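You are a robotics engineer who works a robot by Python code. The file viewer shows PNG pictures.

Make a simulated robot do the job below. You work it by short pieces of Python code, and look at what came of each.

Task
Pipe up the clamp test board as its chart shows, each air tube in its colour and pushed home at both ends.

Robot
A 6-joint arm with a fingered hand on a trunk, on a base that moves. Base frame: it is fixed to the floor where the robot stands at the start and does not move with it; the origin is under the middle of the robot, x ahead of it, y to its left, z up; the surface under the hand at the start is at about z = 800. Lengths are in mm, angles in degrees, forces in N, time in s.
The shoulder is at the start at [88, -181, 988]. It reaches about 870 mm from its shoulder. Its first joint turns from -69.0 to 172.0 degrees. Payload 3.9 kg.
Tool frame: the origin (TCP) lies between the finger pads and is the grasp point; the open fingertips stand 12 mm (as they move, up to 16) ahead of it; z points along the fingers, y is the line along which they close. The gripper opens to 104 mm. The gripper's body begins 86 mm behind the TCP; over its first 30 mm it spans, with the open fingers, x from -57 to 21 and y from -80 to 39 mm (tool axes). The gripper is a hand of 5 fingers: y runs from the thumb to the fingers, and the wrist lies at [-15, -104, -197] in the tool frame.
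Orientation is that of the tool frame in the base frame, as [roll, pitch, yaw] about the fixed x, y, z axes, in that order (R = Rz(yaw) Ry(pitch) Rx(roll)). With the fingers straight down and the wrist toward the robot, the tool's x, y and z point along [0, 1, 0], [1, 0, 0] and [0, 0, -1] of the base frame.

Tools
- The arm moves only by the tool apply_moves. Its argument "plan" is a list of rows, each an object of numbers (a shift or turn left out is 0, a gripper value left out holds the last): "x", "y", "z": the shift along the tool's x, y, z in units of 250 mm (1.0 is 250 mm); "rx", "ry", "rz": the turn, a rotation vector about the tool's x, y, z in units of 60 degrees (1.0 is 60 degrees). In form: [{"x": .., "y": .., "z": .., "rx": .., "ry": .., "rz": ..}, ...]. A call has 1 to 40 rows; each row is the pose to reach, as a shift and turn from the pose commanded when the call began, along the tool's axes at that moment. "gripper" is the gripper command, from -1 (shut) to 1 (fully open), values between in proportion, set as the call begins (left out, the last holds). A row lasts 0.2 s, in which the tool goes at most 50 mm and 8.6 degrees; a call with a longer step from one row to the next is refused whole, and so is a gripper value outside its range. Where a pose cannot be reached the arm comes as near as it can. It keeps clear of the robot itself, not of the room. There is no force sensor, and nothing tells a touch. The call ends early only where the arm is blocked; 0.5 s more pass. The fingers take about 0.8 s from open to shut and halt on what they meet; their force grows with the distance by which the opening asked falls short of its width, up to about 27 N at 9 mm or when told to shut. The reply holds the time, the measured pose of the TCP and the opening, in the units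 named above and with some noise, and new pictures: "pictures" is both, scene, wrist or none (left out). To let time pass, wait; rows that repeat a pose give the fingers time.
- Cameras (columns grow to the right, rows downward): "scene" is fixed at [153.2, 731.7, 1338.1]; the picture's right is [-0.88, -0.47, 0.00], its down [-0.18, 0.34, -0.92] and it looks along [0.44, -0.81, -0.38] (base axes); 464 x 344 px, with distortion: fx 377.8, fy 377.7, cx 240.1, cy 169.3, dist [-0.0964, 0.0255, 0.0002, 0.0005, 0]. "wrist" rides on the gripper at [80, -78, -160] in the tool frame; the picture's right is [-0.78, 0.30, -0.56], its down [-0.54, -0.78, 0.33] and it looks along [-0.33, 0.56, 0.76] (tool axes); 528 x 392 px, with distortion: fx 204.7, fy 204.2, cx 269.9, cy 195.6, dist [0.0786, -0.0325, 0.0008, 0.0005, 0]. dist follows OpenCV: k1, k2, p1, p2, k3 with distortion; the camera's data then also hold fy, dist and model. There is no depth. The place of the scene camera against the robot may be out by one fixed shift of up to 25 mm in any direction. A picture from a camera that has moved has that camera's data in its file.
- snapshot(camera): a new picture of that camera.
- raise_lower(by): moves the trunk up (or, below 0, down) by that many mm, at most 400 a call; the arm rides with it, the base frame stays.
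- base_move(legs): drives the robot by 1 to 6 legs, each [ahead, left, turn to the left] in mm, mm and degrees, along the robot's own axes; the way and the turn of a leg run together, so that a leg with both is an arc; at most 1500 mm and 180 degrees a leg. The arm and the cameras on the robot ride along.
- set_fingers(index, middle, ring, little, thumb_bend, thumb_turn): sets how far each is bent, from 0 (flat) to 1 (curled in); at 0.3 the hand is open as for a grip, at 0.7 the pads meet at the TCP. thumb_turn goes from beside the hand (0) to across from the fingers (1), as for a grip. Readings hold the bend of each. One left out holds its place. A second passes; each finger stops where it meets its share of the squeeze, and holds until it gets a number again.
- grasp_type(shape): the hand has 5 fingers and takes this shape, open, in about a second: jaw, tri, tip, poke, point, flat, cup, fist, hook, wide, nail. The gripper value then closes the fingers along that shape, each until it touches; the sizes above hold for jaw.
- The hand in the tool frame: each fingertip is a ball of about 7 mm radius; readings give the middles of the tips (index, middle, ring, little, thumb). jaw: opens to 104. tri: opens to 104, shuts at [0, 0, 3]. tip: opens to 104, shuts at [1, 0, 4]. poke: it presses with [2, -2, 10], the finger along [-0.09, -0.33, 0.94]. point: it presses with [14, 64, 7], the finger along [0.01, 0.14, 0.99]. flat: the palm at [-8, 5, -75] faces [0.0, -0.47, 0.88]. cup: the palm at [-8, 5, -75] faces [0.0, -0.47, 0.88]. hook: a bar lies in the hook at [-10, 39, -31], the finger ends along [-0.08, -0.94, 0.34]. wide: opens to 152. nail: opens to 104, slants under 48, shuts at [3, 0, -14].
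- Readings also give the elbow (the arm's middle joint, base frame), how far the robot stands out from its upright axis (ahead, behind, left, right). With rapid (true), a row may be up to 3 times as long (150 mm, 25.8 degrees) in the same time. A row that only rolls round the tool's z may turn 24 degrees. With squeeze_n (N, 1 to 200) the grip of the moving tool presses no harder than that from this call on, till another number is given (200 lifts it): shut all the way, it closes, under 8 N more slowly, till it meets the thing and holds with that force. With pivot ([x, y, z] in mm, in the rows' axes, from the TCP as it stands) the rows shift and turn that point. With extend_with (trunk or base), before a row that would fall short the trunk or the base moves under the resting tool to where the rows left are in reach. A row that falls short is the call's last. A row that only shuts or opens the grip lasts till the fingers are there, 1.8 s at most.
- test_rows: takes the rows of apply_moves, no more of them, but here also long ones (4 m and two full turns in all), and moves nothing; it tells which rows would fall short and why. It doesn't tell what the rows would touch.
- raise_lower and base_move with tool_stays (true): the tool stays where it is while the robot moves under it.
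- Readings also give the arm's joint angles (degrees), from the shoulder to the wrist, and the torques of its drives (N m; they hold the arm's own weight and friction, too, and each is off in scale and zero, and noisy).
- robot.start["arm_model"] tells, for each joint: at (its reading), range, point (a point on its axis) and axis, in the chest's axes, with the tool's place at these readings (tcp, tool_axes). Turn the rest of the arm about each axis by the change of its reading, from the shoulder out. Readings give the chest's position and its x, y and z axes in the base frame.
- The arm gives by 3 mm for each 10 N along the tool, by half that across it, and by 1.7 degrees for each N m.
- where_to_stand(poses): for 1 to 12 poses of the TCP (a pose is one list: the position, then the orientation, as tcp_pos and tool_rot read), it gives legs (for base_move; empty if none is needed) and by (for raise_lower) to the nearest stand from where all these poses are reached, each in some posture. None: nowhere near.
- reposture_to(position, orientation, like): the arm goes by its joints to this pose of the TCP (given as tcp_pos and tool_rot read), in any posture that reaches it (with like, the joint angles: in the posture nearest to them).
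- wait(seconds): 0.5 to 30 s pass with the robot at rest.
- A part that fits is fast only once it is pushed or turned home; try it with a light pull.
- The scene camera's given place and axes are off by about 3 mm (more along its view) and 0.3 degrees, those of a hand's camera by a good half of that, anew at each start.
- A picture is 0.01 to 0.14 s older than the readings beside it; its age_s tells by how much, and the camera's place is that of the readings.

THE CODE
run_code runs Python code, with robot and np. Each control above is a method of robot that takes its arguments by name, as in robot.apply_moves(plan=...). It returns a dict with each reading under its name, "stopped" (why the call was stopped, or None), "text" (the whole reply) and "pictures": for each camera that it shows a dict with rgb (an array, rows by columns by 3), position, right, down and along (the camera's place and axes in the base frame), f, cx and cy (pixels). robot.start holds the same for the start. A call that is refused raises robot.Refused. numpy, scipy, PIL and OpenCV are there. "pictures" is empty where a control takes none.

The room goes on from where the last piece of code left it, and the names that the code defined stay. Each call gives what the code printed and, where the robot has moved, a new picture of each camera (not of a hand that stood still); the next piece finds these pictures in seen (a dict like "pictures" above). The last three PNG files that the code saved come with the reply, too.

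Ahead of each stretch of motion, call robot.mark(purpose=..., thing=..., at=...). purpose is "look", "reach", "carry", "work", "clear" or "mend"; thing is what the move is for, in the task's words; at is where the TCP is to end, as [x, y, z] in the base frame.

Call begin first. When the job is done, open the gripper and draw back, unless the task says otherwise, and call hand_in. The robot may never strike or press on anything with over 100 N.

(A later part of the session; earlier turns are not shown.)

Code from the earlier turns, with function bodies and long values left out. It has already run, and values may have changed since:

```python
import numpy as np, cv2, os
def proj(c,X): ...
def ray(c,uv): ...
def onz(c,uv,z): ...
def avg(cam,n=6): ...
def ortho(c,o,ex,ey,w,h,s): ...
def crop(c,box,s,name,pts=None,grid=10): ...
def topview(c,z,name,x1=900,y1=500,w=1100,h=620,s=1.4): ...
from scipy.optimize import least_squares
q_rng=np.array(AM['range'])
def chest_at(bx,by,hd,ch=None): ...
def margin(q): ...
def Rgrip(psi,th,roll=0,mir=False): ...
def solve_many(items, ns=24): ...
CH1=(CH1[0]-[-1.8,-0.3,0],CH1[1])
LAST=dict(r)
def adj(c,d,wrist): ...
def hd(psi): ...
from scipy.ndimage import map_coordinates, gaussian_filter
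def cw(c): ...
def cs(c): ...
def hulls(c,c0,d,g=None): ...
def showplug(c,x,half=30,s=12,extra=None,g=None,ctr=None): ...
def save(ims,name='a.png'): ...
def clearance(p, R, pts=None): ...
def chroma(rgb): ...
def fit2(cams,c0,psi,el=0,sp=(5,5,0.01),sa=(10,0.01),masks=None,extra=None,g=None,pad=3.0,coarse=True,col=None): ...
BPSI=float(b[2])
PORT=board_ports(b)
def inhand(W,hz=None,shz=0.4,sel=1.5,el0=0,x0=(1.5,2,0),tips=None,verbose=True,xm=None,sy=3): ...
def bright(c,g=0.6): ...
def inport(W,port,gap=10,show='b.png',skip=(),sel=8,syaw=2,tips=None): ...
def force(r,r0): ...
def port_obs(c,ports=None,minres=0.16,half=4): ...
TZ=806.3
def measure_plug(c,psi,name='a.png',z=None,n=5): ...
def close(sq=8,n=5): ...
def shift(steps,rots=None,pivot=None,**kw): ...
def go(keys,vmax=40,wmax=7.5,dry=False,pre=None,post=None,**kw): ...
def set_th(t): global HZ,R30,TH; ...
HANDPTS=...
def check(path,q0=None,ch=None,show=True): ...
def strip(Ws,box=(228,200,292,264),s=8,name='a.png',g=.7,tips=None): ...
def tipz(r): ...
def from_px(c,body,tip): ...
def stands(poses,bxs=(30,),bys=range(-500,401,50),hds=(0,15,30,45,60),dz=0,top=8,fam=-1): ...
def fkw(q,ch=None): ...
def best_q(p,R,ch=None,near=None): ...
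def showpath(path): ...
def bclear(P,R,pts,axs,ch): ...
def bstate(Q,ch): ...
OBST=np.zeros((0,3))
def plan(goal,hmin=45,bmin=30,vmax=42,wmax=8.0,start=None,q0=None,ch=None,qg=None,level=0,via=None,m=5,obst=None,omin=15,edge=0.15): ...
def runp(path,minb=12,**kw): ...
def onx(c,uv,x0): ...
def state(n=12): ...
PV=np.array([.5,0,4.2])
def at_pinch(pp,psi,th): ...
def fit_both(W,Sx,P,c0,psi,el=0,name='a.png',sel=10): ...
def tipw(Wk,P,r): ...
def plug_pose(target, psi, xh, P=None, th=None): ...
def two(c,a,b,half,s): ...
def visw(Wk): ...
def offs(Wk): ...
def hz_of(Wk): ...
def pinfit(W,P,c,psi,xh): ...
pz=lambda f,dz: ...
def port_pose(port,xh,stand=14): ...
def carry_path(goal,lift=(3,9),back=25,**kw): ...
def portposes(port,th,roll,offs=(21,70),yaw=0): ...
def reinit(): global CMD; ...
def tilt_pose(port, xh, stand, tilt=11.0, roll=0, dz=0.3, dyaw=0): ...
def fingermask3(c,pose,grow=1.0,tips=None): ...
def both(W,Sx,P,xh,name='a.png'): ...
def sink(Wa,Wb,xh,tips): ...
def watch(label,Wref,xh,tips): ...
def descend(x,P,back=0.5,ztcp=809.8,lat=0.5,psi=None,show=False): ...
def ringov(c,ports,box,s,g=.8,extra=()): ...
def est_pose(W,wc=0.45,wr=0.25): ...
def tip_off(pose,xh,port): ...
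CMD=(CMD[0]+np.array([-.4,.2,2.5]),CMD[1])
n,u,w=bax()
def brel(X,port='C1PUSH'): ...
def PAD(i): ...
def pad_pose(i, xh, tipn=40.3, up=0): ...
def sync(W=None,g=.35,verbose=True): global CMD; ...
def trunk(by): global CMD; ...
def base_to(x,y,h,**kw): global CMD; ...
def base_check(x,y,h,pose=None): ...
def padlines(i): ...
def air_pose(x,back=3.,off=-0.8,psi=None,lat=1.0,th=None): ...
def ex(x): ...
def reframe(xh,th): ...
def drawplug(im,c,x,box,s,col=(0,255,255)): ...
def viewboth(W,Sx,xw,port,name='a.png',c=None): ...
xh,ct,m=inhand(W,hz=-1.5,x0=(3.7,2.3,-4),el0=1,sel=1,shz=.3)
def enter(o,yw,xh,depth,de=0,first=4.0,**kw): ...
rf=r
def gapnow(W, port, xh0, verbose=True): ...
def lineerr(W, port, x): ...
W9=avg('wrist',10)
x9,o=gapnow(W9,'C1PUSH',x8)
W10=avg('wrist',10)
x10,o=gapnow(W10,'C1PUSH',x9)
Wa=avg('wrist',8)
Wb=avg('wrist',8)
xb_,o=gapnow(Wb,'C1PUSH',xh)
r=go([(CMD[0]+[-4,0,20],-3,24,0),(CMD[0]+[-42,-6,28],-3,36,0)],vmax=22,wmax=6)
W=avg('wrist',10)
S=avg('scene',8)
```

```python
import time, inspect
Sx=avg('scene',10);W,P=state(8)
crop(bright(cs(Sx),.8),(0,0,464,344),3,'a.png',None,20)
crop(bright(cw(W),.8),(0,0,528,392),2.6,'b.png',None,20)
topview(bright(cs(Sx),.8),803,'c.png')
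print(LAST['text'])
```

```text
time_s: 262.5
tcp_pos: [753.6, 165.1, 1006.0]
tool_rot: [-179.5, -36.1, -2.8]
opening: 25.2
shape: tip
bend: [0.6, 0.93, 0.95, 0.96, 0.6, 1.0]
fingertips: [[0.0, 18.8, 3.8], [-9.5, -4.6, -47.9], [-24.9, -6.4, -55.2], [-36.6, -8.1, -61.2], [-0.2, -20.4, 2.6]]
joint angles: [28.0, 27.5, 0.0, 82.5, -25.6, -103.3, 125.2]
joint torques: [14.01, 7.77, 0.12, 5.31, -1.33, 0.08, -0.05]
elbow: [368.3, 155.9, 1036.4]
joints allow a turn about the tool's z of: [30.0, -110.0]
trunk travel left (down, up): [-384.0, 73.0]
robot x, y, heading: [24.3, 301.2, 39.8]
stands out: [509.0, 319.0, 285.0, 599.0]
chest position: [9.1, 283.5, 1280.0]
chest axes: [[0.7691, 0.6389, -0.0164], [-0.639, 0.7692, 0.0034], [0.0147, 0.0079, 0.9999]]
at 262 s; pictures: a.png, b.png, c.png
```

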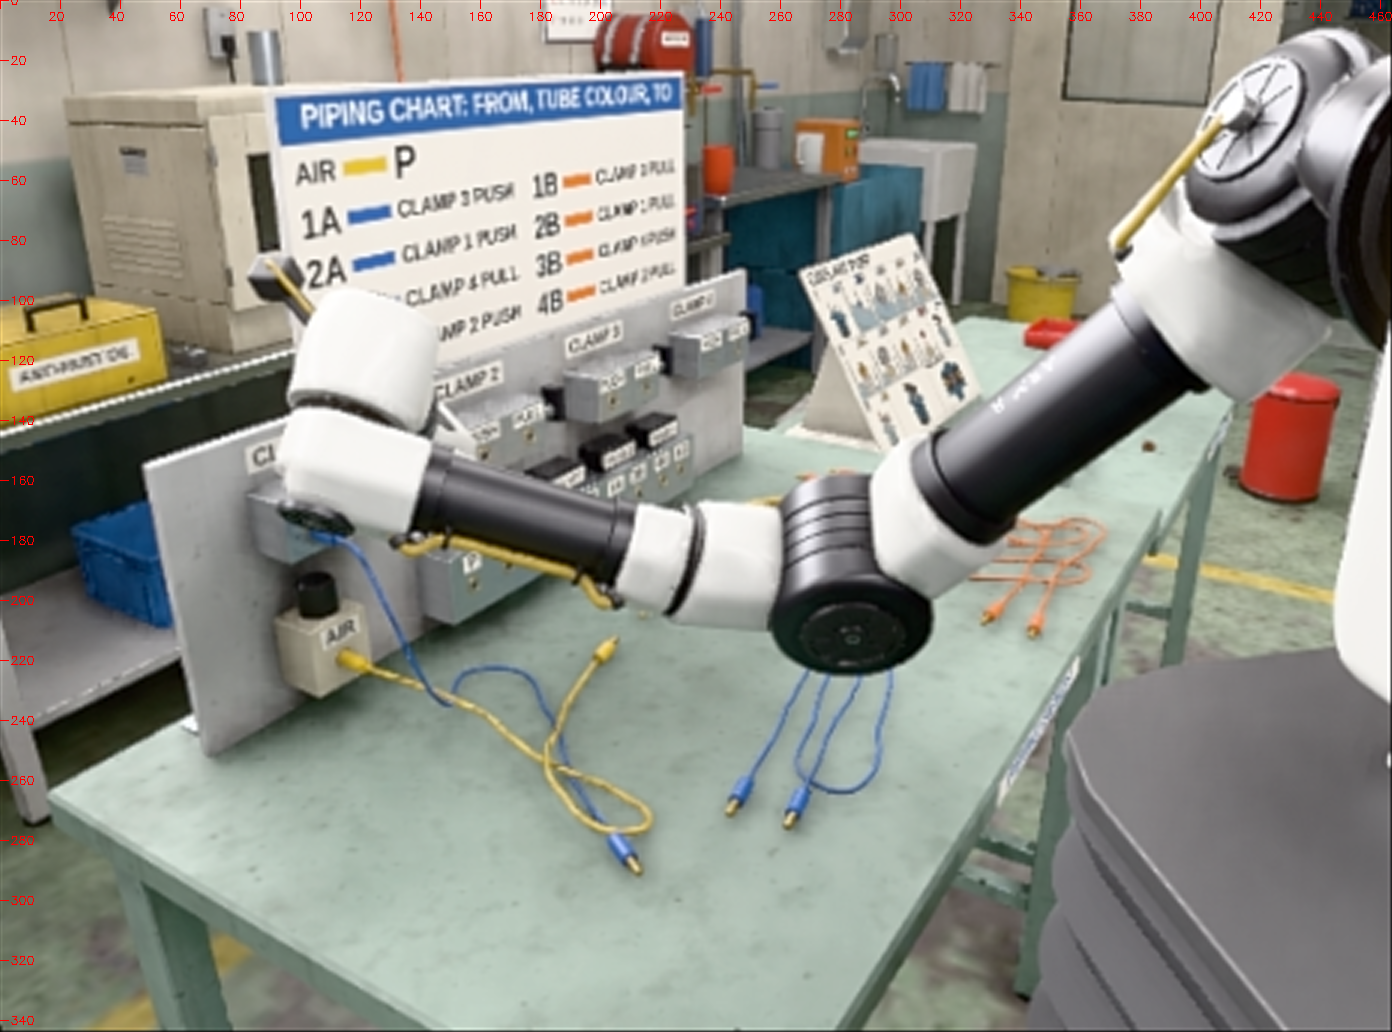

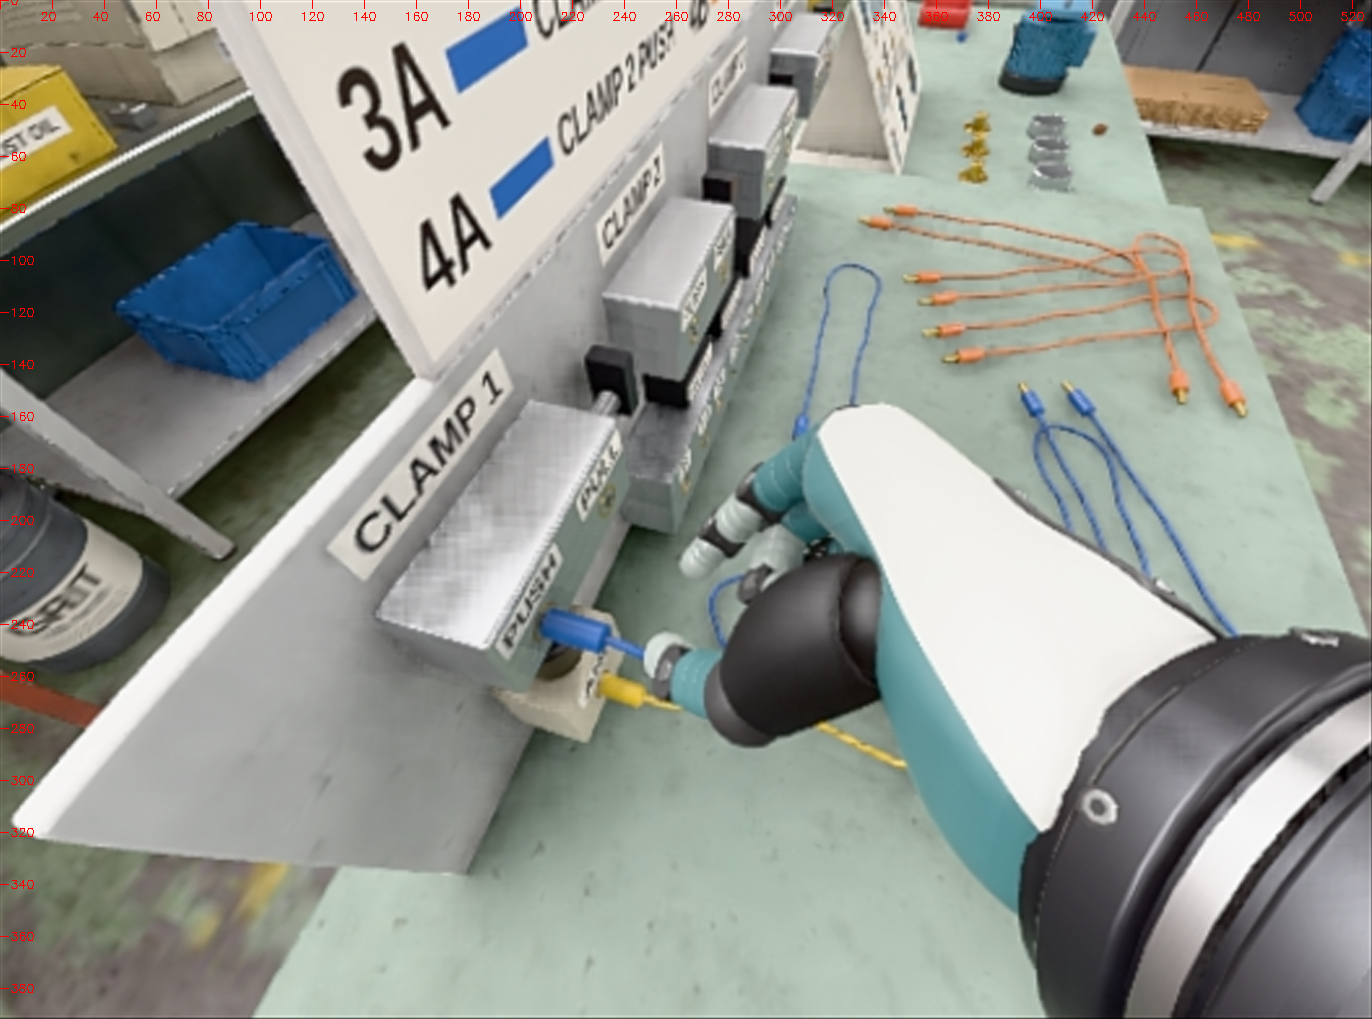

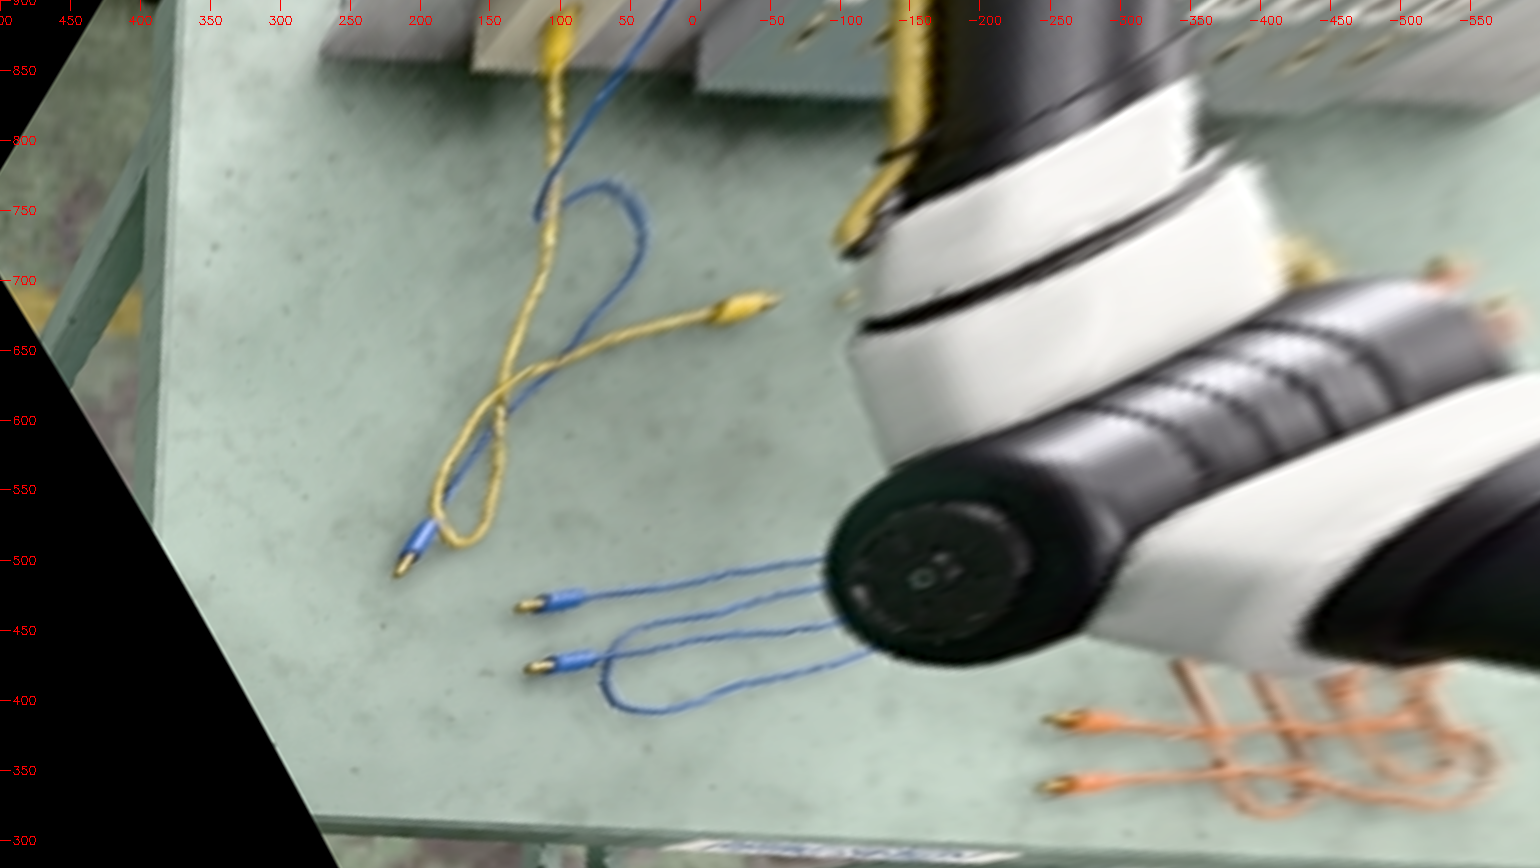

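```python
S=cs(Sx)
print('feet',onz(S,[(342,332),(391,229),(366,238)],0).round(0))
print('q_rng',q_rng.round(0).tolist())
print('HANDPTS',HANDPTS.round(0).tolist());print('OBST',np.shape(OBST))
c,ps=from_px(S,(201,218),(205,212));xy,sd,e=fit2([S],[c[0],c[1],TZ],ps);print('yellow',xy,sd,e)
c,ps=from_px(S,(207,283),(213,290));xb,sd,e=fit2([S],[c[0],c[1],TZ],ps);print('blue',xb,sd,e)
save([showplug(bright(S,.8),xy,20,14),showplug(bright(S,.8),xb,20,14)],'a.png')
crop(bright(S,.8),(110,190,240,300),9,'b.png',None,10)
crop(bright(S,.7),(300,150,440,344),6,'c.png',None,10)
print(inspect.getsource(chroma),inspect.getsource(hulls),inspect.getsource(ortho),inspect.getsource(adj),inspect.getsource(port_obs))
```

```text
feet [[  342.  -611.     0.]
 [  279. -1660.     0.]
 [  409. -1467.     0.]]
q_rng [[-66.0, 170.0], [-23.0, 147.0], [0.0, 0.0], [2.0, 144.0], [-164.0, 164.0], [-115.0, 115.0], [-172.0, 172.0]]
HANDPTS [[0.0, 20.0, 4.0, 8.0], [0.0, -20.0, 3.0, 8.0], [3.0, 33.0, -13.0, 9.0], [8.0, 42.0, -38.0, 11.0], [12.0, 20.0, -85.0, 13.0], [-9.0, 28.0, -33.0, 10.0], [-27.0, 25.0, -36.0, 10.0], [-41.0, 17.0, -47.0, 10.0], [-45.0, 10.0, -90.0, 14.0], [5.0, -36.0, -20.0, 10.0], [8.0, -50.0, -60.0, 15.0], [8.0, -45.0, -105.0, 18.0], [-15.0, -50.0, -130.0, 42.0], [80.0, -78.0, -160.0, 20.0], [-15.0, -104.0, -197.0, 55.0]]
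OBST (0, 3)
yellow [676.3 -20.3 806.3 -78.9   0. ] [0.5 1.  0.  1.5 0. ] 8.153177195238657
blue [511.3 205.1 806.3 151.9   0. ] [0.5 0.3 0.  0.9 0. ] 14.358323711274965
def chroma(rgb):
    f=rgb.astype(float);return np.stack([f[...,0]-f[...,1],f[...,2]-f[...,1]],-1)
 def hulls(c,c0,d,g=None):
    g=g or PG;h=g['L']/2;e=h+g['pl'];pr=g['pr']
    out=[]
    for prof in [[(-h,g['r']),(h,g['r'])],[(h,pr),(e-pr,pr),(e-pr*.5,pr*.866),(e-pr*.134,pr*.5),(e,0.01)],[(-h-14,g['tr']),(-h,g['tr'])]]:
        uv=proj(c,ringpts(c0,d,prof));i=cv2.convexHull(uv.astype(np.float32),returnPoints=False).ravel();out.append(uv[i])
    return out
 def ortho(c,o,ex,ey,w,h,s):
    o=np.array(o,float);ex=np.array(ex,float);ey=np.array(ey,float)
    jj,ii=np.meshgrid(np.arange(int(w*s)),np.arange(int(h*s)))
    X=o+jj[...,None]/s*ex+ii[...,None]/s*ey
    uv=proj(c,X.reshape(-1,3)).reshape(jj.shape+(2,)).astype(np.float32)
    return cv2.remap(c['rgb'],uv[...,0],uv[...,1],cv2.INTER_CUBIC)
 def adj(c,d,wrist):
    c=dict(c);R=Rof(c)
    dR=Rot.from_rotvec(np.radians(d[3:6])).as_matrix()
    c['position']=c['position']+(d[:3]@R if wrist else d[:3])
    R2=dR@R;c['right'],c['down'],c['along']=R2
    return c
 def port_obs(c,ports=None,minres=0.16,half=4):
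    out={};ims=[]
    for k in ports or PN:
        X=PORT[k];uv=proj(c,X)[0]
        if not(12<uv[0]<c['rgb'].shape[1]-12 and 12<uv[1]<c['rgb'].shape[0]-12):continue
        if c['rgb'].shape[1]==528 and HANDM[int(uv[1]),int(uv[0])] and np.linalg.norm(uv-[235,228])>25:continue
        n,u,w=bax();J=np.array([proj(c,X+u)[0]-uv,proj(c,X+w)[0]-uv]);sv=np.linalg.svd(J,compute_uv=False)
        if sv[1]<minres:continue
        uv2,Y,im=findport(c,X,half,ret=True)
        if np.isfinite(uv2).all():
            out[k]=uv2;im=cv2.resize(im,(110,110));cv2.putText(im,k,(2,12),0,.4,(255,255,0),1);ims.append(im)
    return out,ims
at 262 s; pictures: a.png, b.png, c.png
```

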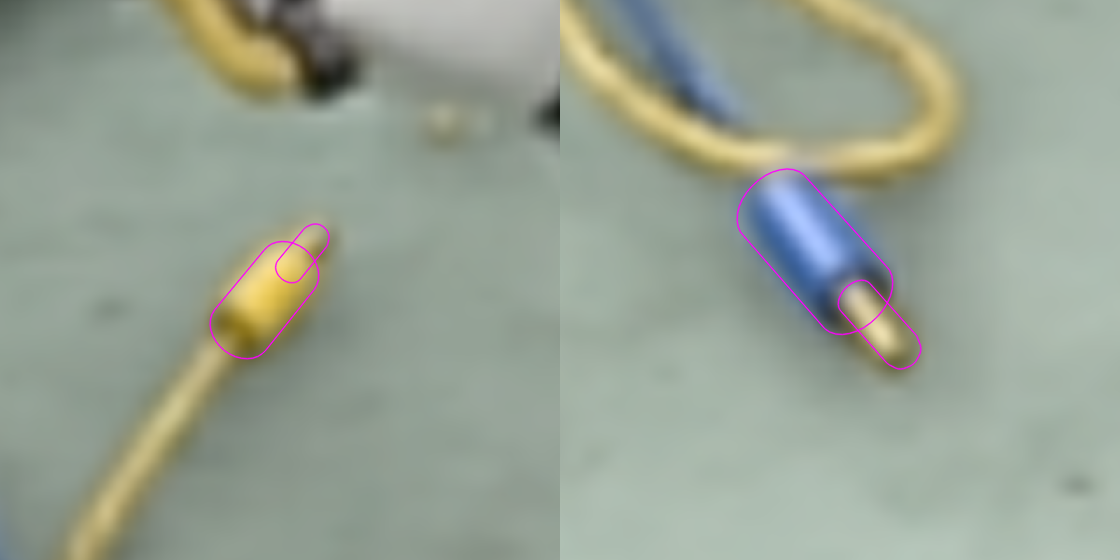

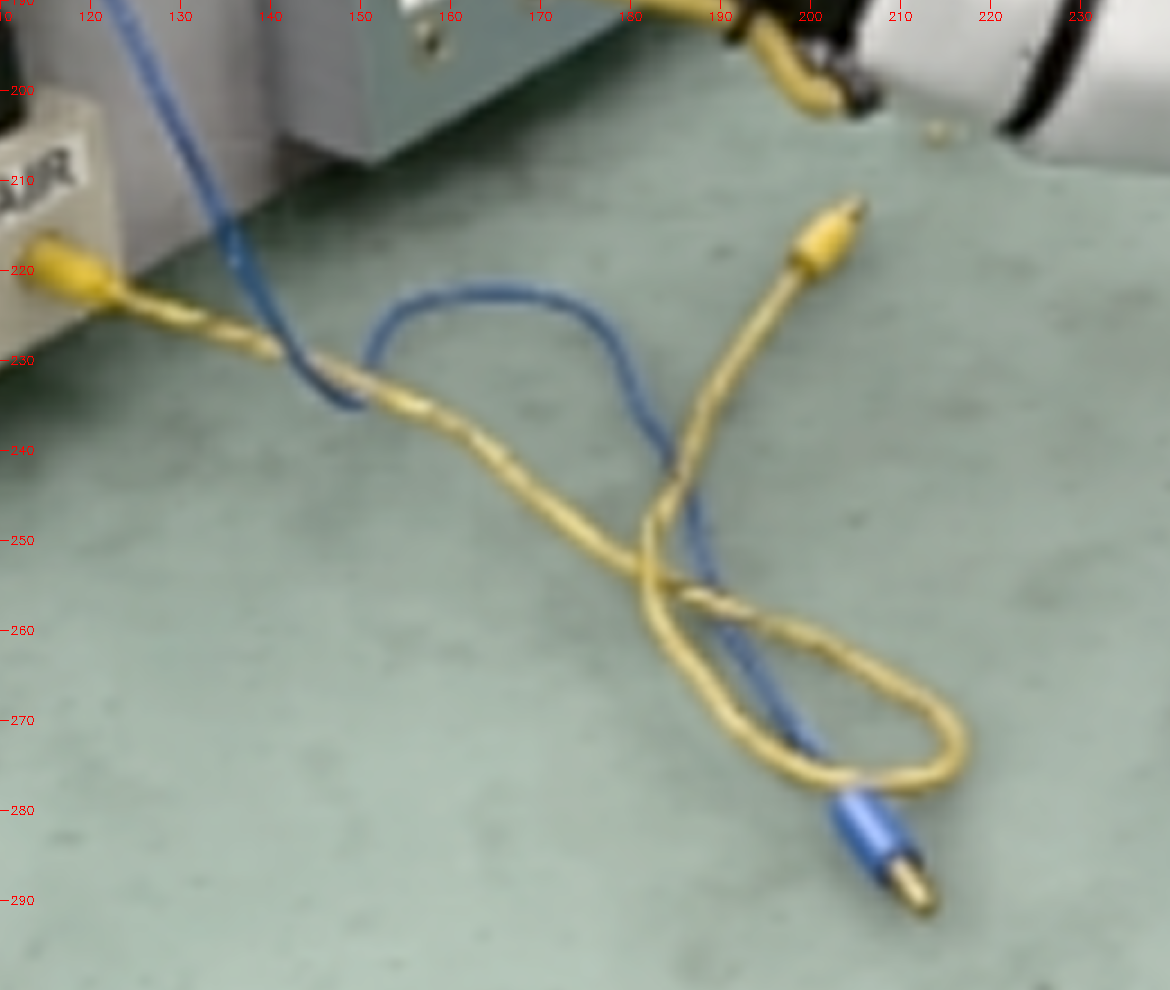

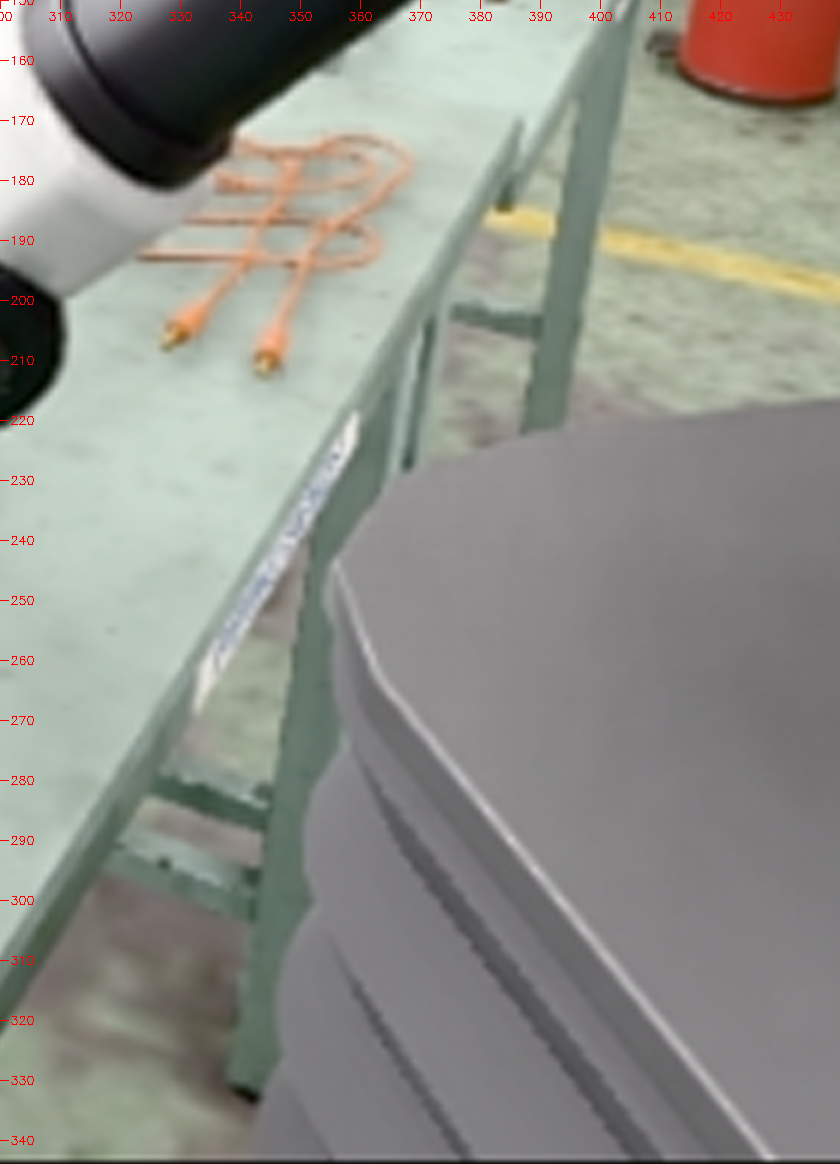

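```python
def gp(c,psi,th,z=810):
    p,R=at_pinch([c[0],c[1],z-3],psi,th);return p,R
def pp(port,th,st=14+28.9):
    return at_pinch(PORT[port]-st*n,BPSI,th)
for th in (15,25,30,35,40):
    print(th,'yellow pick',np.round(clearance(*gp(xy,xy[3],th))),'port P',np.round(clearance(*pp('P',th,12.5))))
print('blue on table',onz(S,[(152,226),(158,222.6),(165,222),(172,223),(177,226.5),(180,233),(183,238.5),(187,248),(192,262),(197,270)],802.2).round(0).tolist())
print('yellow',onz(S,[(196,224),(191,231),(188,237),(185,244),(182,251),(184,261),(191,270),(199,276),(207,277),(214,276),(216,271),(210,265),(200,260),(190,256),(178,250),(170,244),(162,238)],803).round(0).tolist())
for dz in (0,-60):
    print('dz',dz,'yellow');stands([gp(xy,xy[3],32),gp((690,62),-70,32,814),pp('P',45),pp('P',45,12)],bxs=(0,30),bys=range(-100,301,50),hds=(-20,-10,0,10,20,30),dz=dz,top=6)
    print('blue');stands([gp(xb,xb[3],22),gp(xb,80,22,830)],bxs=(-50,0,30),bys=range(-100,301,50),hds=(0,10,20,30,40,60),dz=dz,top=6)
print('2A');stands([pp('2A',36),pp('2A',36,12),gp((600,0),30,22,850)],bxs=(0,30),bys=range(-200,301,50),hds=(0,10,20,30,40,60),dz=0,top=6);
```

```text
15 yellow pick [-14.  15.] port P [-2. 63.]
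25 yellow pick [-6. 15.] port P [ 4. 63.]
30 yellow pick [-3. 14.] port P [ 4. 62.]
35 yellow pick [ 0. 14.] port P [ 4. 62.]
40 yellow pick [ 4. 10.] port P [ 4. 58.]
blue on table [[769.0, 77.0, 802.0], [767.0, 55.0, 802.0], [752.0, 43.0, 802.0], [732.0, 38.0, 802.0], [709.0, 46.0, 802.0], [683.0, 69.0, 802.0], [661.0, 86.0, 802.0], [627.0, 115.0, 802.0], [584.0, 156.0, 802.0], [558.0, 174.0, 802.0]]
yellow [[672.0, 12.0, 803.0], [663.0, 48.0, 803.0], [653.0, 75.0, 803.0], [641.0, 104.0, 803.0], [630.0, 132.0, 803.0], [602.0, 162.0, 803.0], [569.0, 182.0, 803.0], [542.0, 190.0, 803.0], [525.0, 185.0, 803.0], [513.0, 175.0, 803.0], [519.0, 158.0, 803.0], [542.0, 146.0, 803.0], [572.0, 141.0, 803.0], [601.0, 140.0, 803.0], [641.0, 134.0, 803.0], [673.0, 123.0, 803.0], [708.0, 111.0, 803.0]]
dz 0 yellow
(0, -100, -20) [-99. -99. -99. -99.] q7 [ -91. -106. -175.  153.]
(0, -100, -10) [-99. -99. -99. -99.] q7 [-108.  -96.  168.  170.]
(0, -100, 0) [-99. -99. -99. -99.] q7 [-119. -112.  175.  177.]
(0, -100, 10) [-99. -99. -99. -99.] q7 [-129. -124. -174.  168.]
(0, -100, 20) [-99. -99. -99. -99.] q7 [-134. -131.  163.  165.]
(0, -100, 30) [-99. -99. -99. -99.] q7 [-141. -138.  167.  172.]
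blue
(-50, 250, 30) [37. 38.] q7 [-33.  54.]
(-50, 200, 40) [37. 35.] q7 [-23.  68.]
(-50, 150, 40) [41. 34.] q7 [-21.  63.]
(-50, 0, 60) [34. 38.] q7 [-3. 83.]
(-50, 300, 30) [33. 36.] q7 [-36.  60.]
(-50, -50, 60) [37. 32.] q7 [-4. 81.]
dz -60 yellow
(0, -100, -20) [-99. -99. -99. -99.] q7 [ -96.  -85.  177. -178.]
(0, -100, -10) [-99. -99. -99. -99.] q7 [-107. -100.  160.  165.]
(0, -100, 0) [-99. -99. -99. -99.] q7 [-120. -125.  165.  170.]
(0, -100, 10) [-99. -99. -99. -99.] q7 [-129. -125.  178. -180.]
(0, -100, 20) [-99. -99. -99. -99.] q7 [-136. -134.  161.  157.]
(0, -100, 30) [-99. -99. -99. -99.] q7 [-141. -139.  163.  163.]
blue
(-50, 0, 60) [35. 35.] q7 [ 7. 81.]
(-50, -50, 60) [42. 33.] q7 [ 4. 77.]
(-50, 200, 30) [31. 31.] q7 [-22.  49.]
(-50, 150, 40) [41. 30.] q7 [-12.  62.]
(0, 0, 60) [35. 29.] q7 [15. 77.]
(-50, 250, 30) [33. 29.] q7 [-24.  56.]
2A
(30, 150, 30) [40. 33. 32.] q7 [132. 132. 100.]
(30, 200, 30) [40. 31. 33.] q7 [132. 131. 105.]
(30, 100, 30) [39. 33. 29.] q7 [133. 134.  96.]
(0, 150, 40) [33. 28. 29.] q7 [139. 137. 117.]
(30, 150, 40) [29. 33. 27.] q7 [143. 139. 119.]
(30, 250, 30) [38. 27. 32.] q7 [132. 130. 114.]
at 262 s; pictures: none, as the robot has not moved
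```

```python
def gpm(c,psi,th,z=807,mir=True):
    R=Rgrip(psi,th,0,mir);return np.array([c[0],c[1],z])-R@PV,R
def ppm(port,th,st=42.9,mir=True):
    R=Rgrip(BPSI,th,0,mir);return PORT[port]-st*n-R@PV,R
print('normal yellow');stands([gp(xy,xy[3],32)],bxs=(0,30),bys=range(-100,301,50),hds=(-40,-30,-20,-10,0,10,20),top=4)
print('normal P');stands([pp('P',35),pp('P',40),pp('P',45)],bxs=(0,30),bys=range(-100,301,50),hds=(0,10,20,30,40),top=4)
for th in (30,35,40,45,50):print(th,'mir pick',np.round(clearance(*gpm(xy,xy[3],th))),'mir P',np.round(clearance(*ppm('P',th,14.5))))
for fam in (-1,1):
  print('fam',fam)
  print('mir yellow');stands([gpm(xy,xy[3],30)],bxs=(0,30),bys=range(-300,301,100),hds=(-20,0,20,40),top=4,fam=fam)
  print('mir P');stands([ppm('P',40),ppm('P',45,14)],bxs=(0,30),bys=range(-300,301,100),hds=(-20,0,20,40),top=4,fam=fam)
for nm,ps in [('mirP',ppm('P',45)),('mirY',gpm(xy,xy[3],30)),('norY',gp(xy,xy[3],32))]:
    for b in [(24,301,40),(20,250,20),(20,100,10),(0,0,0)]:
        sol=solve_many([(ps[0],ps[1],chest_at(*b,CH1))],40)[0]
        print(nm,b,[(s['q'].round(0).tolist(),round(s['mg']),round(s['sv'])) for s in sol])
```

```text
normal yellow
(0, -100, -40) [-99.] q7 [-57.]
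(0, -100, -30) [-99.] q7 [-75.]
(0, -100, -20) [-99.] q7 [-91.]
(0, -100, -10) [-99.] q7 [-108.]
normal P
(30, 300, 20) [31. 33. 32.] q7 [128. 133. 139.]
(30, 250, 20) [31. 33. 31.] q7 [131. 136. 141.]
(30, 300, 30) [41. 35. 29.] q7 [131. 137. 143.]
(30, 250, 30) [40. 35. 29.] q7 [132. 137. 143.]
30 mir pick [81. 12.] mir P [-6. 60.]
35 mir pick [81. 11.] mir P [-0. 59.]
40 mir pick [82. 10.] mir P [ 5. 58.]
45 mir pick [83.  8.] mir P [ 6. 57.]
50 mir pick [83.  7.] mir P [ 6. 55.]
fam -1
mir yellow
(0, 200, 40) [47.] q7 [29.]
(0, 100, 40) [46.] q7 [24.]
(30, 100, 40) [46.] q7 [25.]
(30, 200, 40) [45.] q7 [33.]
mir P
(30, -100, 40) [40. 33.] q7 [-70. -76.]
(30, 0, 40) [33. 29.] q7 [-70. -77.]
(30, 0, 20) [30. 28.] q7 [ -93. -100.]
(30, -200, 40) [30. 28.] q7 [-70. -75.]
fam 1
mir yellow
(0, -300, -20) [-99.] q7 [63.]
(0, -300, 0) [-99.] q7 [53.]
(0, -300, 20) [-99.] q7 [65.]
(0, -300, 40) [-99.] q7 [48.]
mir P
(30, 300, 40) [10.  5.] q7 [31. 23.]
(0, -300, -20) [-99. -99.] q7 [-62. -66.]
(0, -300, 20) [-99. -99.] q7 [-66. -69.]
(0, -300, 0) [-99. -99.] q7 [-69. -73.]
mirP (24, 301, 40) [([-13.0, 71.0, 0.0, 59.0, 141.0, -35.0, -136.0], 23, 39), ([-8.0, 59.0, 0.0, 41.0, -36.0, 44.0, 24.0], 39, 35)]
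mirP (20, 250, 20) [([33.0, 35.0, 0.0, 55.0, 73.0, -55.0, -116.0], 53, 50), ([38.0, 36.0, 0.0, 25.0, -89.0, 53.0, 31.0], 23, 40)]
mirP (20, 100, 10) [([44.0, 7.0, 0.0, 49.0, 46.0, -52.0, -111.0], 30, 57), ([47.0, 13.0, 0.0, 24.0, -112.0, 44.0, 40.0], 22, 38)]
mirP (0, 0, 0) []
mirY (24, 301, 40) [([-22.0, 72.0, 0.0, 79.0, -157.0, 45.0, -140.0], 7, 54), ([-23.0, 55.0, 0.0, 85.0, 3.0, -49.0, 46.0], 43, 60)]
mirY (20, 250, 20) [([19.0, 18.0, 0.0, 70.0, -15.0, -54.0, 4.0], 41, 84)]
mirY (20, 100, 10) [([33.0, -9.0, 0.0, 50.0, -44.0, -49.0, 10.0], 14, 63)]
mirY (0, 0, 0) []
norY (24, 301, 40) []
norY (20, 250, 20) []
norY (20, 100, 10) []
norY (0, 0, 0) []
at 262 s; pictures: none, as the robot has not moved
```

```python
import io,contextlib
def quiet(f,*a,**k):
    with contextlib.redirect_stdout(io.StringIO()): return f(*a,**k)
for dz in (60,0,-100,-200):
  for th in (15,25,35):
    ps=[gp(xy,h,th) for h in (-40,-50,-60,-70,-79)]
    cand,s=quiet(stands,ps,bxs=(30,),bys=range(-100,301,50),hds=(-20,-10,0,10,20,30,40),dz=dz)
    print('dz',dz,'th',th,[(cand[s[:,j].argmax()],round(s[:,j].max())) for j in range(5)])
print([(h,th,np.round(clearance(*gp(xy,h,th))[0])) for h in (-50,-60) for th in (15,25,35)])
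```

```text
dz 60 th 15 [((30, 250, 40), -1), ((30, -100, -20), -99), ((30, -100, -20), -99), ((30, -100, -20), -99), ((30, -100, -20), -99)]
dz 60 th 25 [((30, 300, 40), 11), ((30, -100, -20), -99), ((30, -100, -20), -99), ((30, -100, -20), -99), ((30, -100, -20), -99)]
dz 60 th 35 [((30, 300, 40), 2), ((30, -100, -20), -99), ((30, -100, -20), -99), ((30, -100, -20), -99), ((30, -100, -20), -99)]
dz 0 th 15 [((30, 300, 40), 13), ((30, 250, 40), 10), ((30, -100, -20), -99), ((30, -100, -20), -99), ((30, -100, -20), -99)]
dz 0 th 25 [((30, 300, 30), 19), ((30, 300, 40), 8), ((30, 250, 40), 0), ((30, -100, -20), -99), ((30, -100, -20), -99)]
dz 0 th 35 [((30, 300, 30), 11), ((30, 300, 30), 2), ((30, 200, 40), -5), ((30, -100, -20), -99), ((30, -100, -20), -99)]
dz -100 th 15 [((30, 300, 20), 10), ((30, 300, 30), 1), ((30, 300, 30), 3), ((30, 300, 40), -4), ((30, 250, 40), -4)]
dz -100 th 25 [((30, 300, 20), 11), ((30, 300, 20), 11), ((30, 300, 30), 2), ((30, 300, 40), -5), ((30, 200, 40), -5)]
dz -100 th 35 [((30, 300, 10), 21), ((30, 300, 20), 12), ((30, 300, 30), 4), ((30, 100, 40), -3), ((30, 250, 40), -2)]
dz -200 th 15 [((30, 300, 10), 6), ((30, 100, 20), -3), ((30, 300, 20), -2), ((30, 300, 30), -10), ((30, 200, 30), -9)]
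dz -200 th 25 [((30, 300, 10), 7), ((30, 300, 10), 7), ((30, 300, 20), -2), ((30, 100, 30), -10), ((30, 300, 30), -5)]
dz -200 th 35 [((30, 300, 0), 17), ((30, 300, 10), 8), ((30, 300, 20), -1), ((30, 300, 20), -6), ((30, 300, 30), -6)]
[(-50, 15, np.float64(25.0)), (-50, 25, np.float64(47.0)), (-50, 35, np.float64(68.0)), (-60, 15, np.float64(20.0)), (-60, 25, np.float64(37.0)), (-60, 35, np.float64(52.0))]
at 262 s; pictures: none, as the robot has not moved
```

```python
t0=time.time()
for x_ in (450,520,580,640):
  for dz in (0,-100):
    hs=(-40,-55,-70,-80,-90)
    ps=[gp((x_,-100),h,25) for h in hs]
    cand,s=quiet(stands,ps,bxs=(30,-60),bys=range(-300,301,100),hds=(-30,-15,0,15,30),dz=dz)
    print('x',x_,'dz',dz,[(h,cand[s[:,j].argmax()],round(s[:,j].max())) for j,h in enumerate(hs)])
print(time.time()-t0)
print(CH1)
```

```text
x 450 dz 0 [(-40, (-60, 300, 0), 24), (-55, (-60, 300, 0), 18), (-70, (30, 300, -15), 11), (-80, (30, 300, 0), -1), (-90, (-60, 200, 15), 0)]
x 450 dz -100 [(-40, (-60, 300, -15), 11), (-55, (-60, 300, -15), 12), (-70, (-60, 300, 0), 0), (-80, (30, 300, -30), 1), (-90, (30, 300, 30), -2)]
x 520 dz 0 [(-40, (-60, 300, 15), 23), (-55, (30, 300, 0), 16), (-70, (30, 300, 0), 5), (-80, (30, 0, 15), -3), (-90, (30, 0, 15), -1)]
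x 520 dz -100 [(-40, (-60, 300, 0), 19), (-55, (30, 300, -15), 11), (-70, (30, 300, -15), 8), (-80, (30, 300, 0), -5), (-90, (30, 300, 0), -5)]
x 580 dz 0 [(-40, (30, 300, 0), 23), (-55, (30, 300, 15), 15), (-70, (30, 300, 30), -2), (-80, (30, 0, 30), -1), (-90, (30, 200, 30), -2)]
x 580 dz -100 [(-40, (-60, 300, 15), 19), (-55, (30, 300, 0), 10), (-70, (-60, 200, 30), 1), (-80, (30, 300, 15), -4), (-90, (30, 200, 15), -10)]
x 640 dz 0 [(-40, (30, 300, 30), 19), (-55, (30, 300, 30), 11), (-70, (30, -300, -30), -99), (-80, (30, -300, -30), -99), (-90, (30, -300, -30), -99)]
x 640 dz -100 [(-40, (30, 200, 0), 14), (-55, (30, 300, 15), 11), (-70, (30, 300, 30), -1), (-80, (30, 200, 30), -8), (-90, (30, -300, -30), -99)]
7.049031019210815
(array([ -24.4,   -5.3, 1280.4]), array([[ 1., -0.,  0.],
       [ 0.,  1., -0.],
       [-0.,  0.,  1.]]))
at 262 s; pictures: none, as the robot has not moved
```

```python
def ony(c,uv,y):
    d=ray(c,uv);t=(y-c['position'][1])/d[:,1];return c['position']+d*t[:,None]
hang=ony(S,[(119,182),(123,191),(128,202),(134,213),(140,225),(146,233)],178);print(hang.round(0))
def densify(Pts,step=15):
    Pts=np.array(Pts,float);c=np.r_[0,np.cumsum(np.linalg.norm(np.diff(Pts,axis=0),axis=1))];t=np.linspace(0,c[-1],int(c[-1]/step)+2)
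    return np.stack([np.interp(t,c,Pts[:,k]) for k in range(Pts.shape[1])],1)
OBST=densify(np.vstack([[[808,175,975],[785,176,975]],hang]))
print('blue U from the hand camera',onz(cw(W),[(284,222),(277,225),(273,232),(274,241),(277,248)],802.2).round(0).tolist())
for th in (15,20,25):
  for h in (-45,-50,-55):
    p_,R_=gp(xy,h,th);q=best_q(p_,R_);q2=best_q(p_+[0,0,26],R_)
    print(th,h,None if q is None else (q.round(0),round(margin(q)),check([(p_,R_)],q,show=False)[0].round(0)[0,[2,4]]),None if q2 is None else check([(p_+[0,0,26],R_)],q2,show=False)[0].round(0)[0,[1,2,4]])
```

```text
[[762. 178. 973.]
 [752. 178. 952.]
 [741. 178. 927.]
 [726. 178. 902.]
 [711. 178. 875.]
 [695. 178. 858.]]
blue U from the hand camera [[751.0, 45.0, 802.0], [764.0, 55.0, 802.0], [768.0, 73.0, 802.0], [761.0, 91.0, 802.0], [752.0, 103.0, 802.0]]
15 -45 (array([  30.,   37.,    0.,   38.,    1., -100.,  151.]), 15, array([34., 28.])) [ 9. 42. 28.]
15 -50 (array([ 37.,  37.,   0.,  28.,  -0., -98., 154.]), 17, array([22., 25.])) [ 9. 35. 26.]
15 -55 None [11. 24. 24.]
20 -45 (array([  26.,   36.,    0.,   43.,   -1., -101.,  156.]), 14, array([42., 40.])) [ 9. 48. 40.]
20 -50 (array([  32.,   36.,    0.,   35.,   -2., -100.,  159.]), 13, array([32., 36.])) [ 9. 42. 36.]
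20 -55 (array([ 39.,  35.,   0.,  24.,  -4., -97., 161.]), 11, array([17., 33.])) [10. 33. 33.]
25 -45 (array([  24.,   35.,    0.,   47.,   -4., -100.,  160.]), 12, array([48., 52.])) [ 9. 54. 52.]
25 -50 (array([  29.,   35.,    0.,   39.,   -4., -100.,  163.]), 9, array([39., 47.])) [ 9. 47. 47.]
25 -55 (array([ 35.,  34.,   0.,  30.,  -6., -98., 166.]), 6, array([27., 43.])) [ 7. 39. 43.]
at 262 s; pictures: none, as the robot has not moved
```

```python
set_th(22)
goal=gp(xy,-48,22,810+26)
path=plan(goal,hmin=45,bmin=30,omin=25)
showpath(path);o,q=check(path)
robot.mark(purpose='reach',thing='free plug of the yellow air tube',at=gp(xy,-48,22)[0].round(0).tolist())
r=runp(path,gripper=-0.4)
x,W,P=measure_plug(xy[:2],xy[3]);sync(W)
crop(bright(cw(W),.8),(150,130,400,330),5,'b.png',None,20);
```

```text
[ 750.  145. 1003.] [-6. 36. -0.]
[746. 115. 975.] [-12.  34.   0.]
[741.  89. 943.] [-18.  32.   1.]
[731.  62. 913.] [-25.  30.   1.]
[718.  33. 886.] [-32.  28.   1.]
[701.   5. 861.] [-40.  25.   1.]
[685. -12. 844.] [-45.  23.   1.]
[675. -19. 837.] [-48.  22.  -0.]
rows 8 ikerr 0.0 margin 9 sv 47 dq 6 board 41 table 41 q end [  25.   38.    0.   48.    0. -106.  159.]
rows 8 ikerr 0.0 margin 9 sv 47 dq 6 board 41 table 41 q end [  25.   38.    0.   48.    0. -106.  159.]
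t 264.8 tcp [676.8, -18.3, 837.2] rot [-180.0, -22.0, -47.6] open 32.7 stopped None
  q [24.6, 37.8, 0.0, 50.4, 0.7, -106.9, 158.9] base [24.3, 301.2, 39.8] trunk [-384.0, 73.0]
  bend [0.57, 0.93, 0.95, 0.96, 0.57, 1.0] tips [[-0.3, 23.6, 4.0], [-9.0, -4.3, -46.9], [-24.9, -6.4, -55.2], [-36.6, -8.1, -61.2], [-0.1, -22.5, 1.5]]
plug [676.4 -17.8 806.3 -81.7   0. ] e 5.9 hand [675.3 -16.8 837.3]
measured - commanded [1.1 1.2 0.5]
at 265 s; pictures: scene, wrist, a.png, b.png
```

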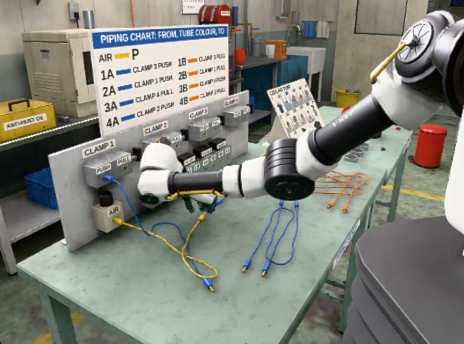

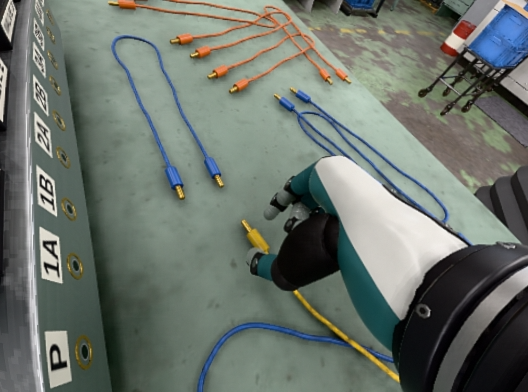

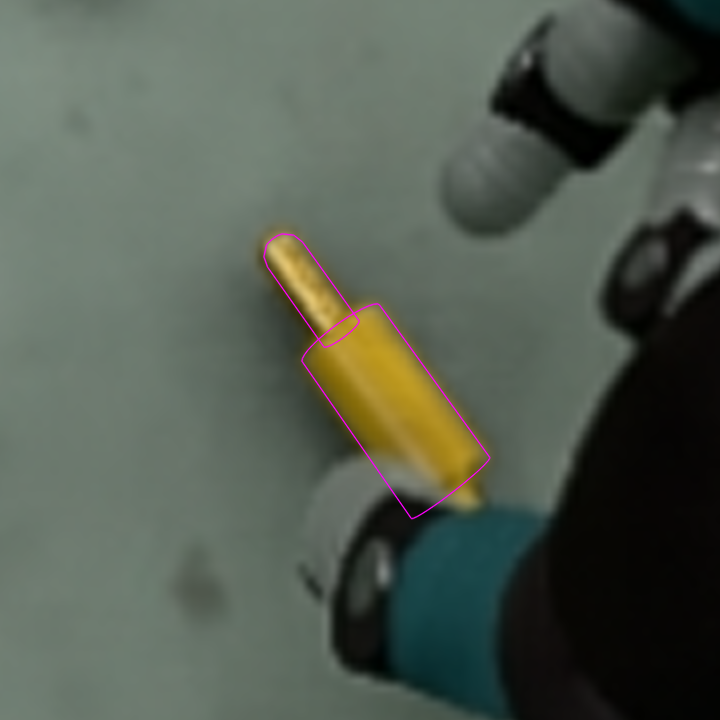

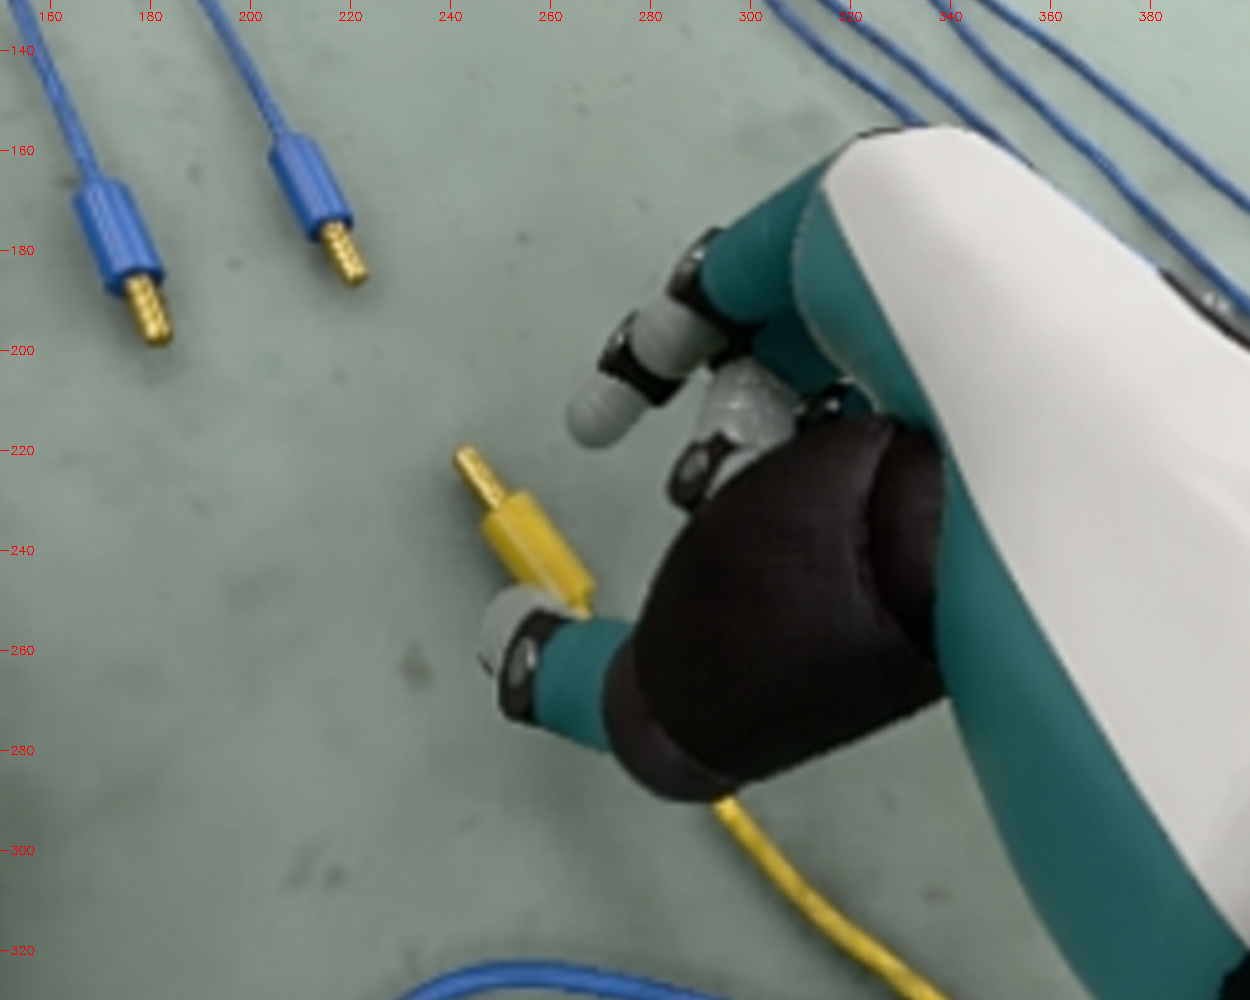

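```python
def cscore(rgb,col):
    f=rgb.astype(float)
    return {'b':f[...,2]-f[...,1]+.3*(f[...,2]-f[...,0]),'o':f[...,0]-f[...,1]+.3*(f[...,0]-f[...,2]),'y':(f[...,0]+f[...,1])/2-f[...,2]}[col]
def tubefit(c,A,phi,col,L=30,mask=None,z=802.2,half=9,verbose=True):
    # centre line of a tube that lies on the table, near point A with heading phi
    A=np.array([A[0],A[1],z],float);Sc=cscore(c['rgb'],col);co=np.zeros(3);ss=np.arange(-L,L+.1,1.5);d=hd(phi);l=hd(phi+90)
    for it in range(3):
        h=half if it==0 else 5.5;t=np.arange(-h,h+.01,.25);T=np.polyval(co,ss)[:,None]+t
        X=A+ss[:,None,None]*d+T[...,None]*l;uv=proj(c,X.reshape(-1,3)).reshape(T.shape+(2,))
        V=map_coordinates(Sc,[uv[...,1],uv[...,0]],order=1,mode='nearest');V=V-np.percentile(V,15,axis=1)[:,None]
        ok=np.ones(len(ss),bool)
        if mask is not None:ok=~(map_coordinates(mask.astype(float),[uv[...,1],uv[...,0]],order=0,mode='nearest')[:,abs(t)<4.5]>0).any(1)
        pk=V.max(1);ok&=pk>.5*np.percentile(pk[ok],80);Vw=np.maximum(V-.4*pk[:,None],0);cen=(Vw*T).sum(1)/(Vw.sum(1)+1e-9)
        s=least_squares(lambda k:np.r_[(np.polyval(k,ss[ok])-cen[ok])/.3,k[0]/.004],co,loss='soft_l1');co=s.x
    rms=np.sqrt(np.mean((np.polyval(co,ss[ok])-cen[ok])**2));B=A+co[2]*l;ph=phi+np.degrees(np.arctan(co[1]))
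    if verbose:print('tube at',B[:2],'heading %.1f'%ph,'n',ok.sum(),'s %.0f..%.0f'%(ss[ok].min(),ss[ok].max()),'rms %.2f'%rms,'curv %.4f'%(2*co[0]))
    return B,ph,A+ss[ok,None]*d+cen[ok,None]*l
A,phi,pts=tubefit(cw(W),(683,69),-40,'b');A,phi,pts=tubefit(cw(W),A,phi,'b')
tubefit(cs(Sx),A,phi,'b')
r=descend(x,P,back=1.0,ztcp=810.0,psi=-51,lat=0.5,show=True)
robot.mark(purpose='reach',thing='free plug of the yellow air tube',at=CMD[0].round(0).tolist())
r=close(8,6)
W,P=state(8);xh,ct,m=inhand(W,hz=-4.0,x0=(2,0,-8));print('visw',visw(W),'tip heights',tipz(r),tipw(W,P,r))
save([showplug(bright(ct,.8),xh,36,10)],'a.png')
```

```text
tube at [683.1  69.1] heading -40.5 n 41 s -30..30 rms 0.38 curv -0.0011
tube at [683.1  69.1] heading -40.5 n 41 s -30..30 rms 0.38 curv -0.0011
tube at [682.3  68.2] heading -40.5 n 41 s -30..30 rms 0.30 curv -0.0010
rows 4 ikerr 0.0 margin 11 sv 33 dq 10 board 40 table 14 q end [  32.   35.    0.   36.   -3. -100.  161.]
t 266.0 tcp [675.4, -15.2, 811.3] rot [-179.8, -22.1, -50.6] open 30.8 stopped None
  q [30.2, 35.4, 0.0, 38.5, -2.3, -101.0, 161.0] base [24.2, 301.2, 39.8] trunk [-384.0, 73.0]
  bend [0.57, 0.93, 0.95, 0.96, 0.59, 1.0] tips [[-0.3, 23.6, 4.0], [-9.0, -4.3, -46.9], [-24.9, -6.4, -55.2], [-36.6, -8.1, -61.2], [0.3, -21.6, 3.2]]
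t 268.4 tcp [677.1, -15.3, 811.4] rot [-179.5, -22.2, -50.7] open 8.0 stopped None
  q [30.2, 35.4, 0.0, 38.5, -2.3, -100.9, 161.1] base [24.3, 301.2, 39.8] trunk [-384.0, 73.0]
  bend [0.69, 0.99, 1.0, 1.0, 0.66, 1.0] tips [[1.7, 8.7, 3.4], [-9.1, -3.0, -55.4], [-25.4, -6.7, -63.8], [-35.8, -6.3, -68.2], [2.1, -14.2, 3.1]]
in hand [  6.    3.6  -4.  -11.9   0. ] tip [34.3 -2.3 -4. ] e 6.8
visw [261.5 229.9 237.5   7.6] tip heights [808.8 809.4] [810.2 810.7]
at 268 s; pictures: scene, wrist, a.png
```

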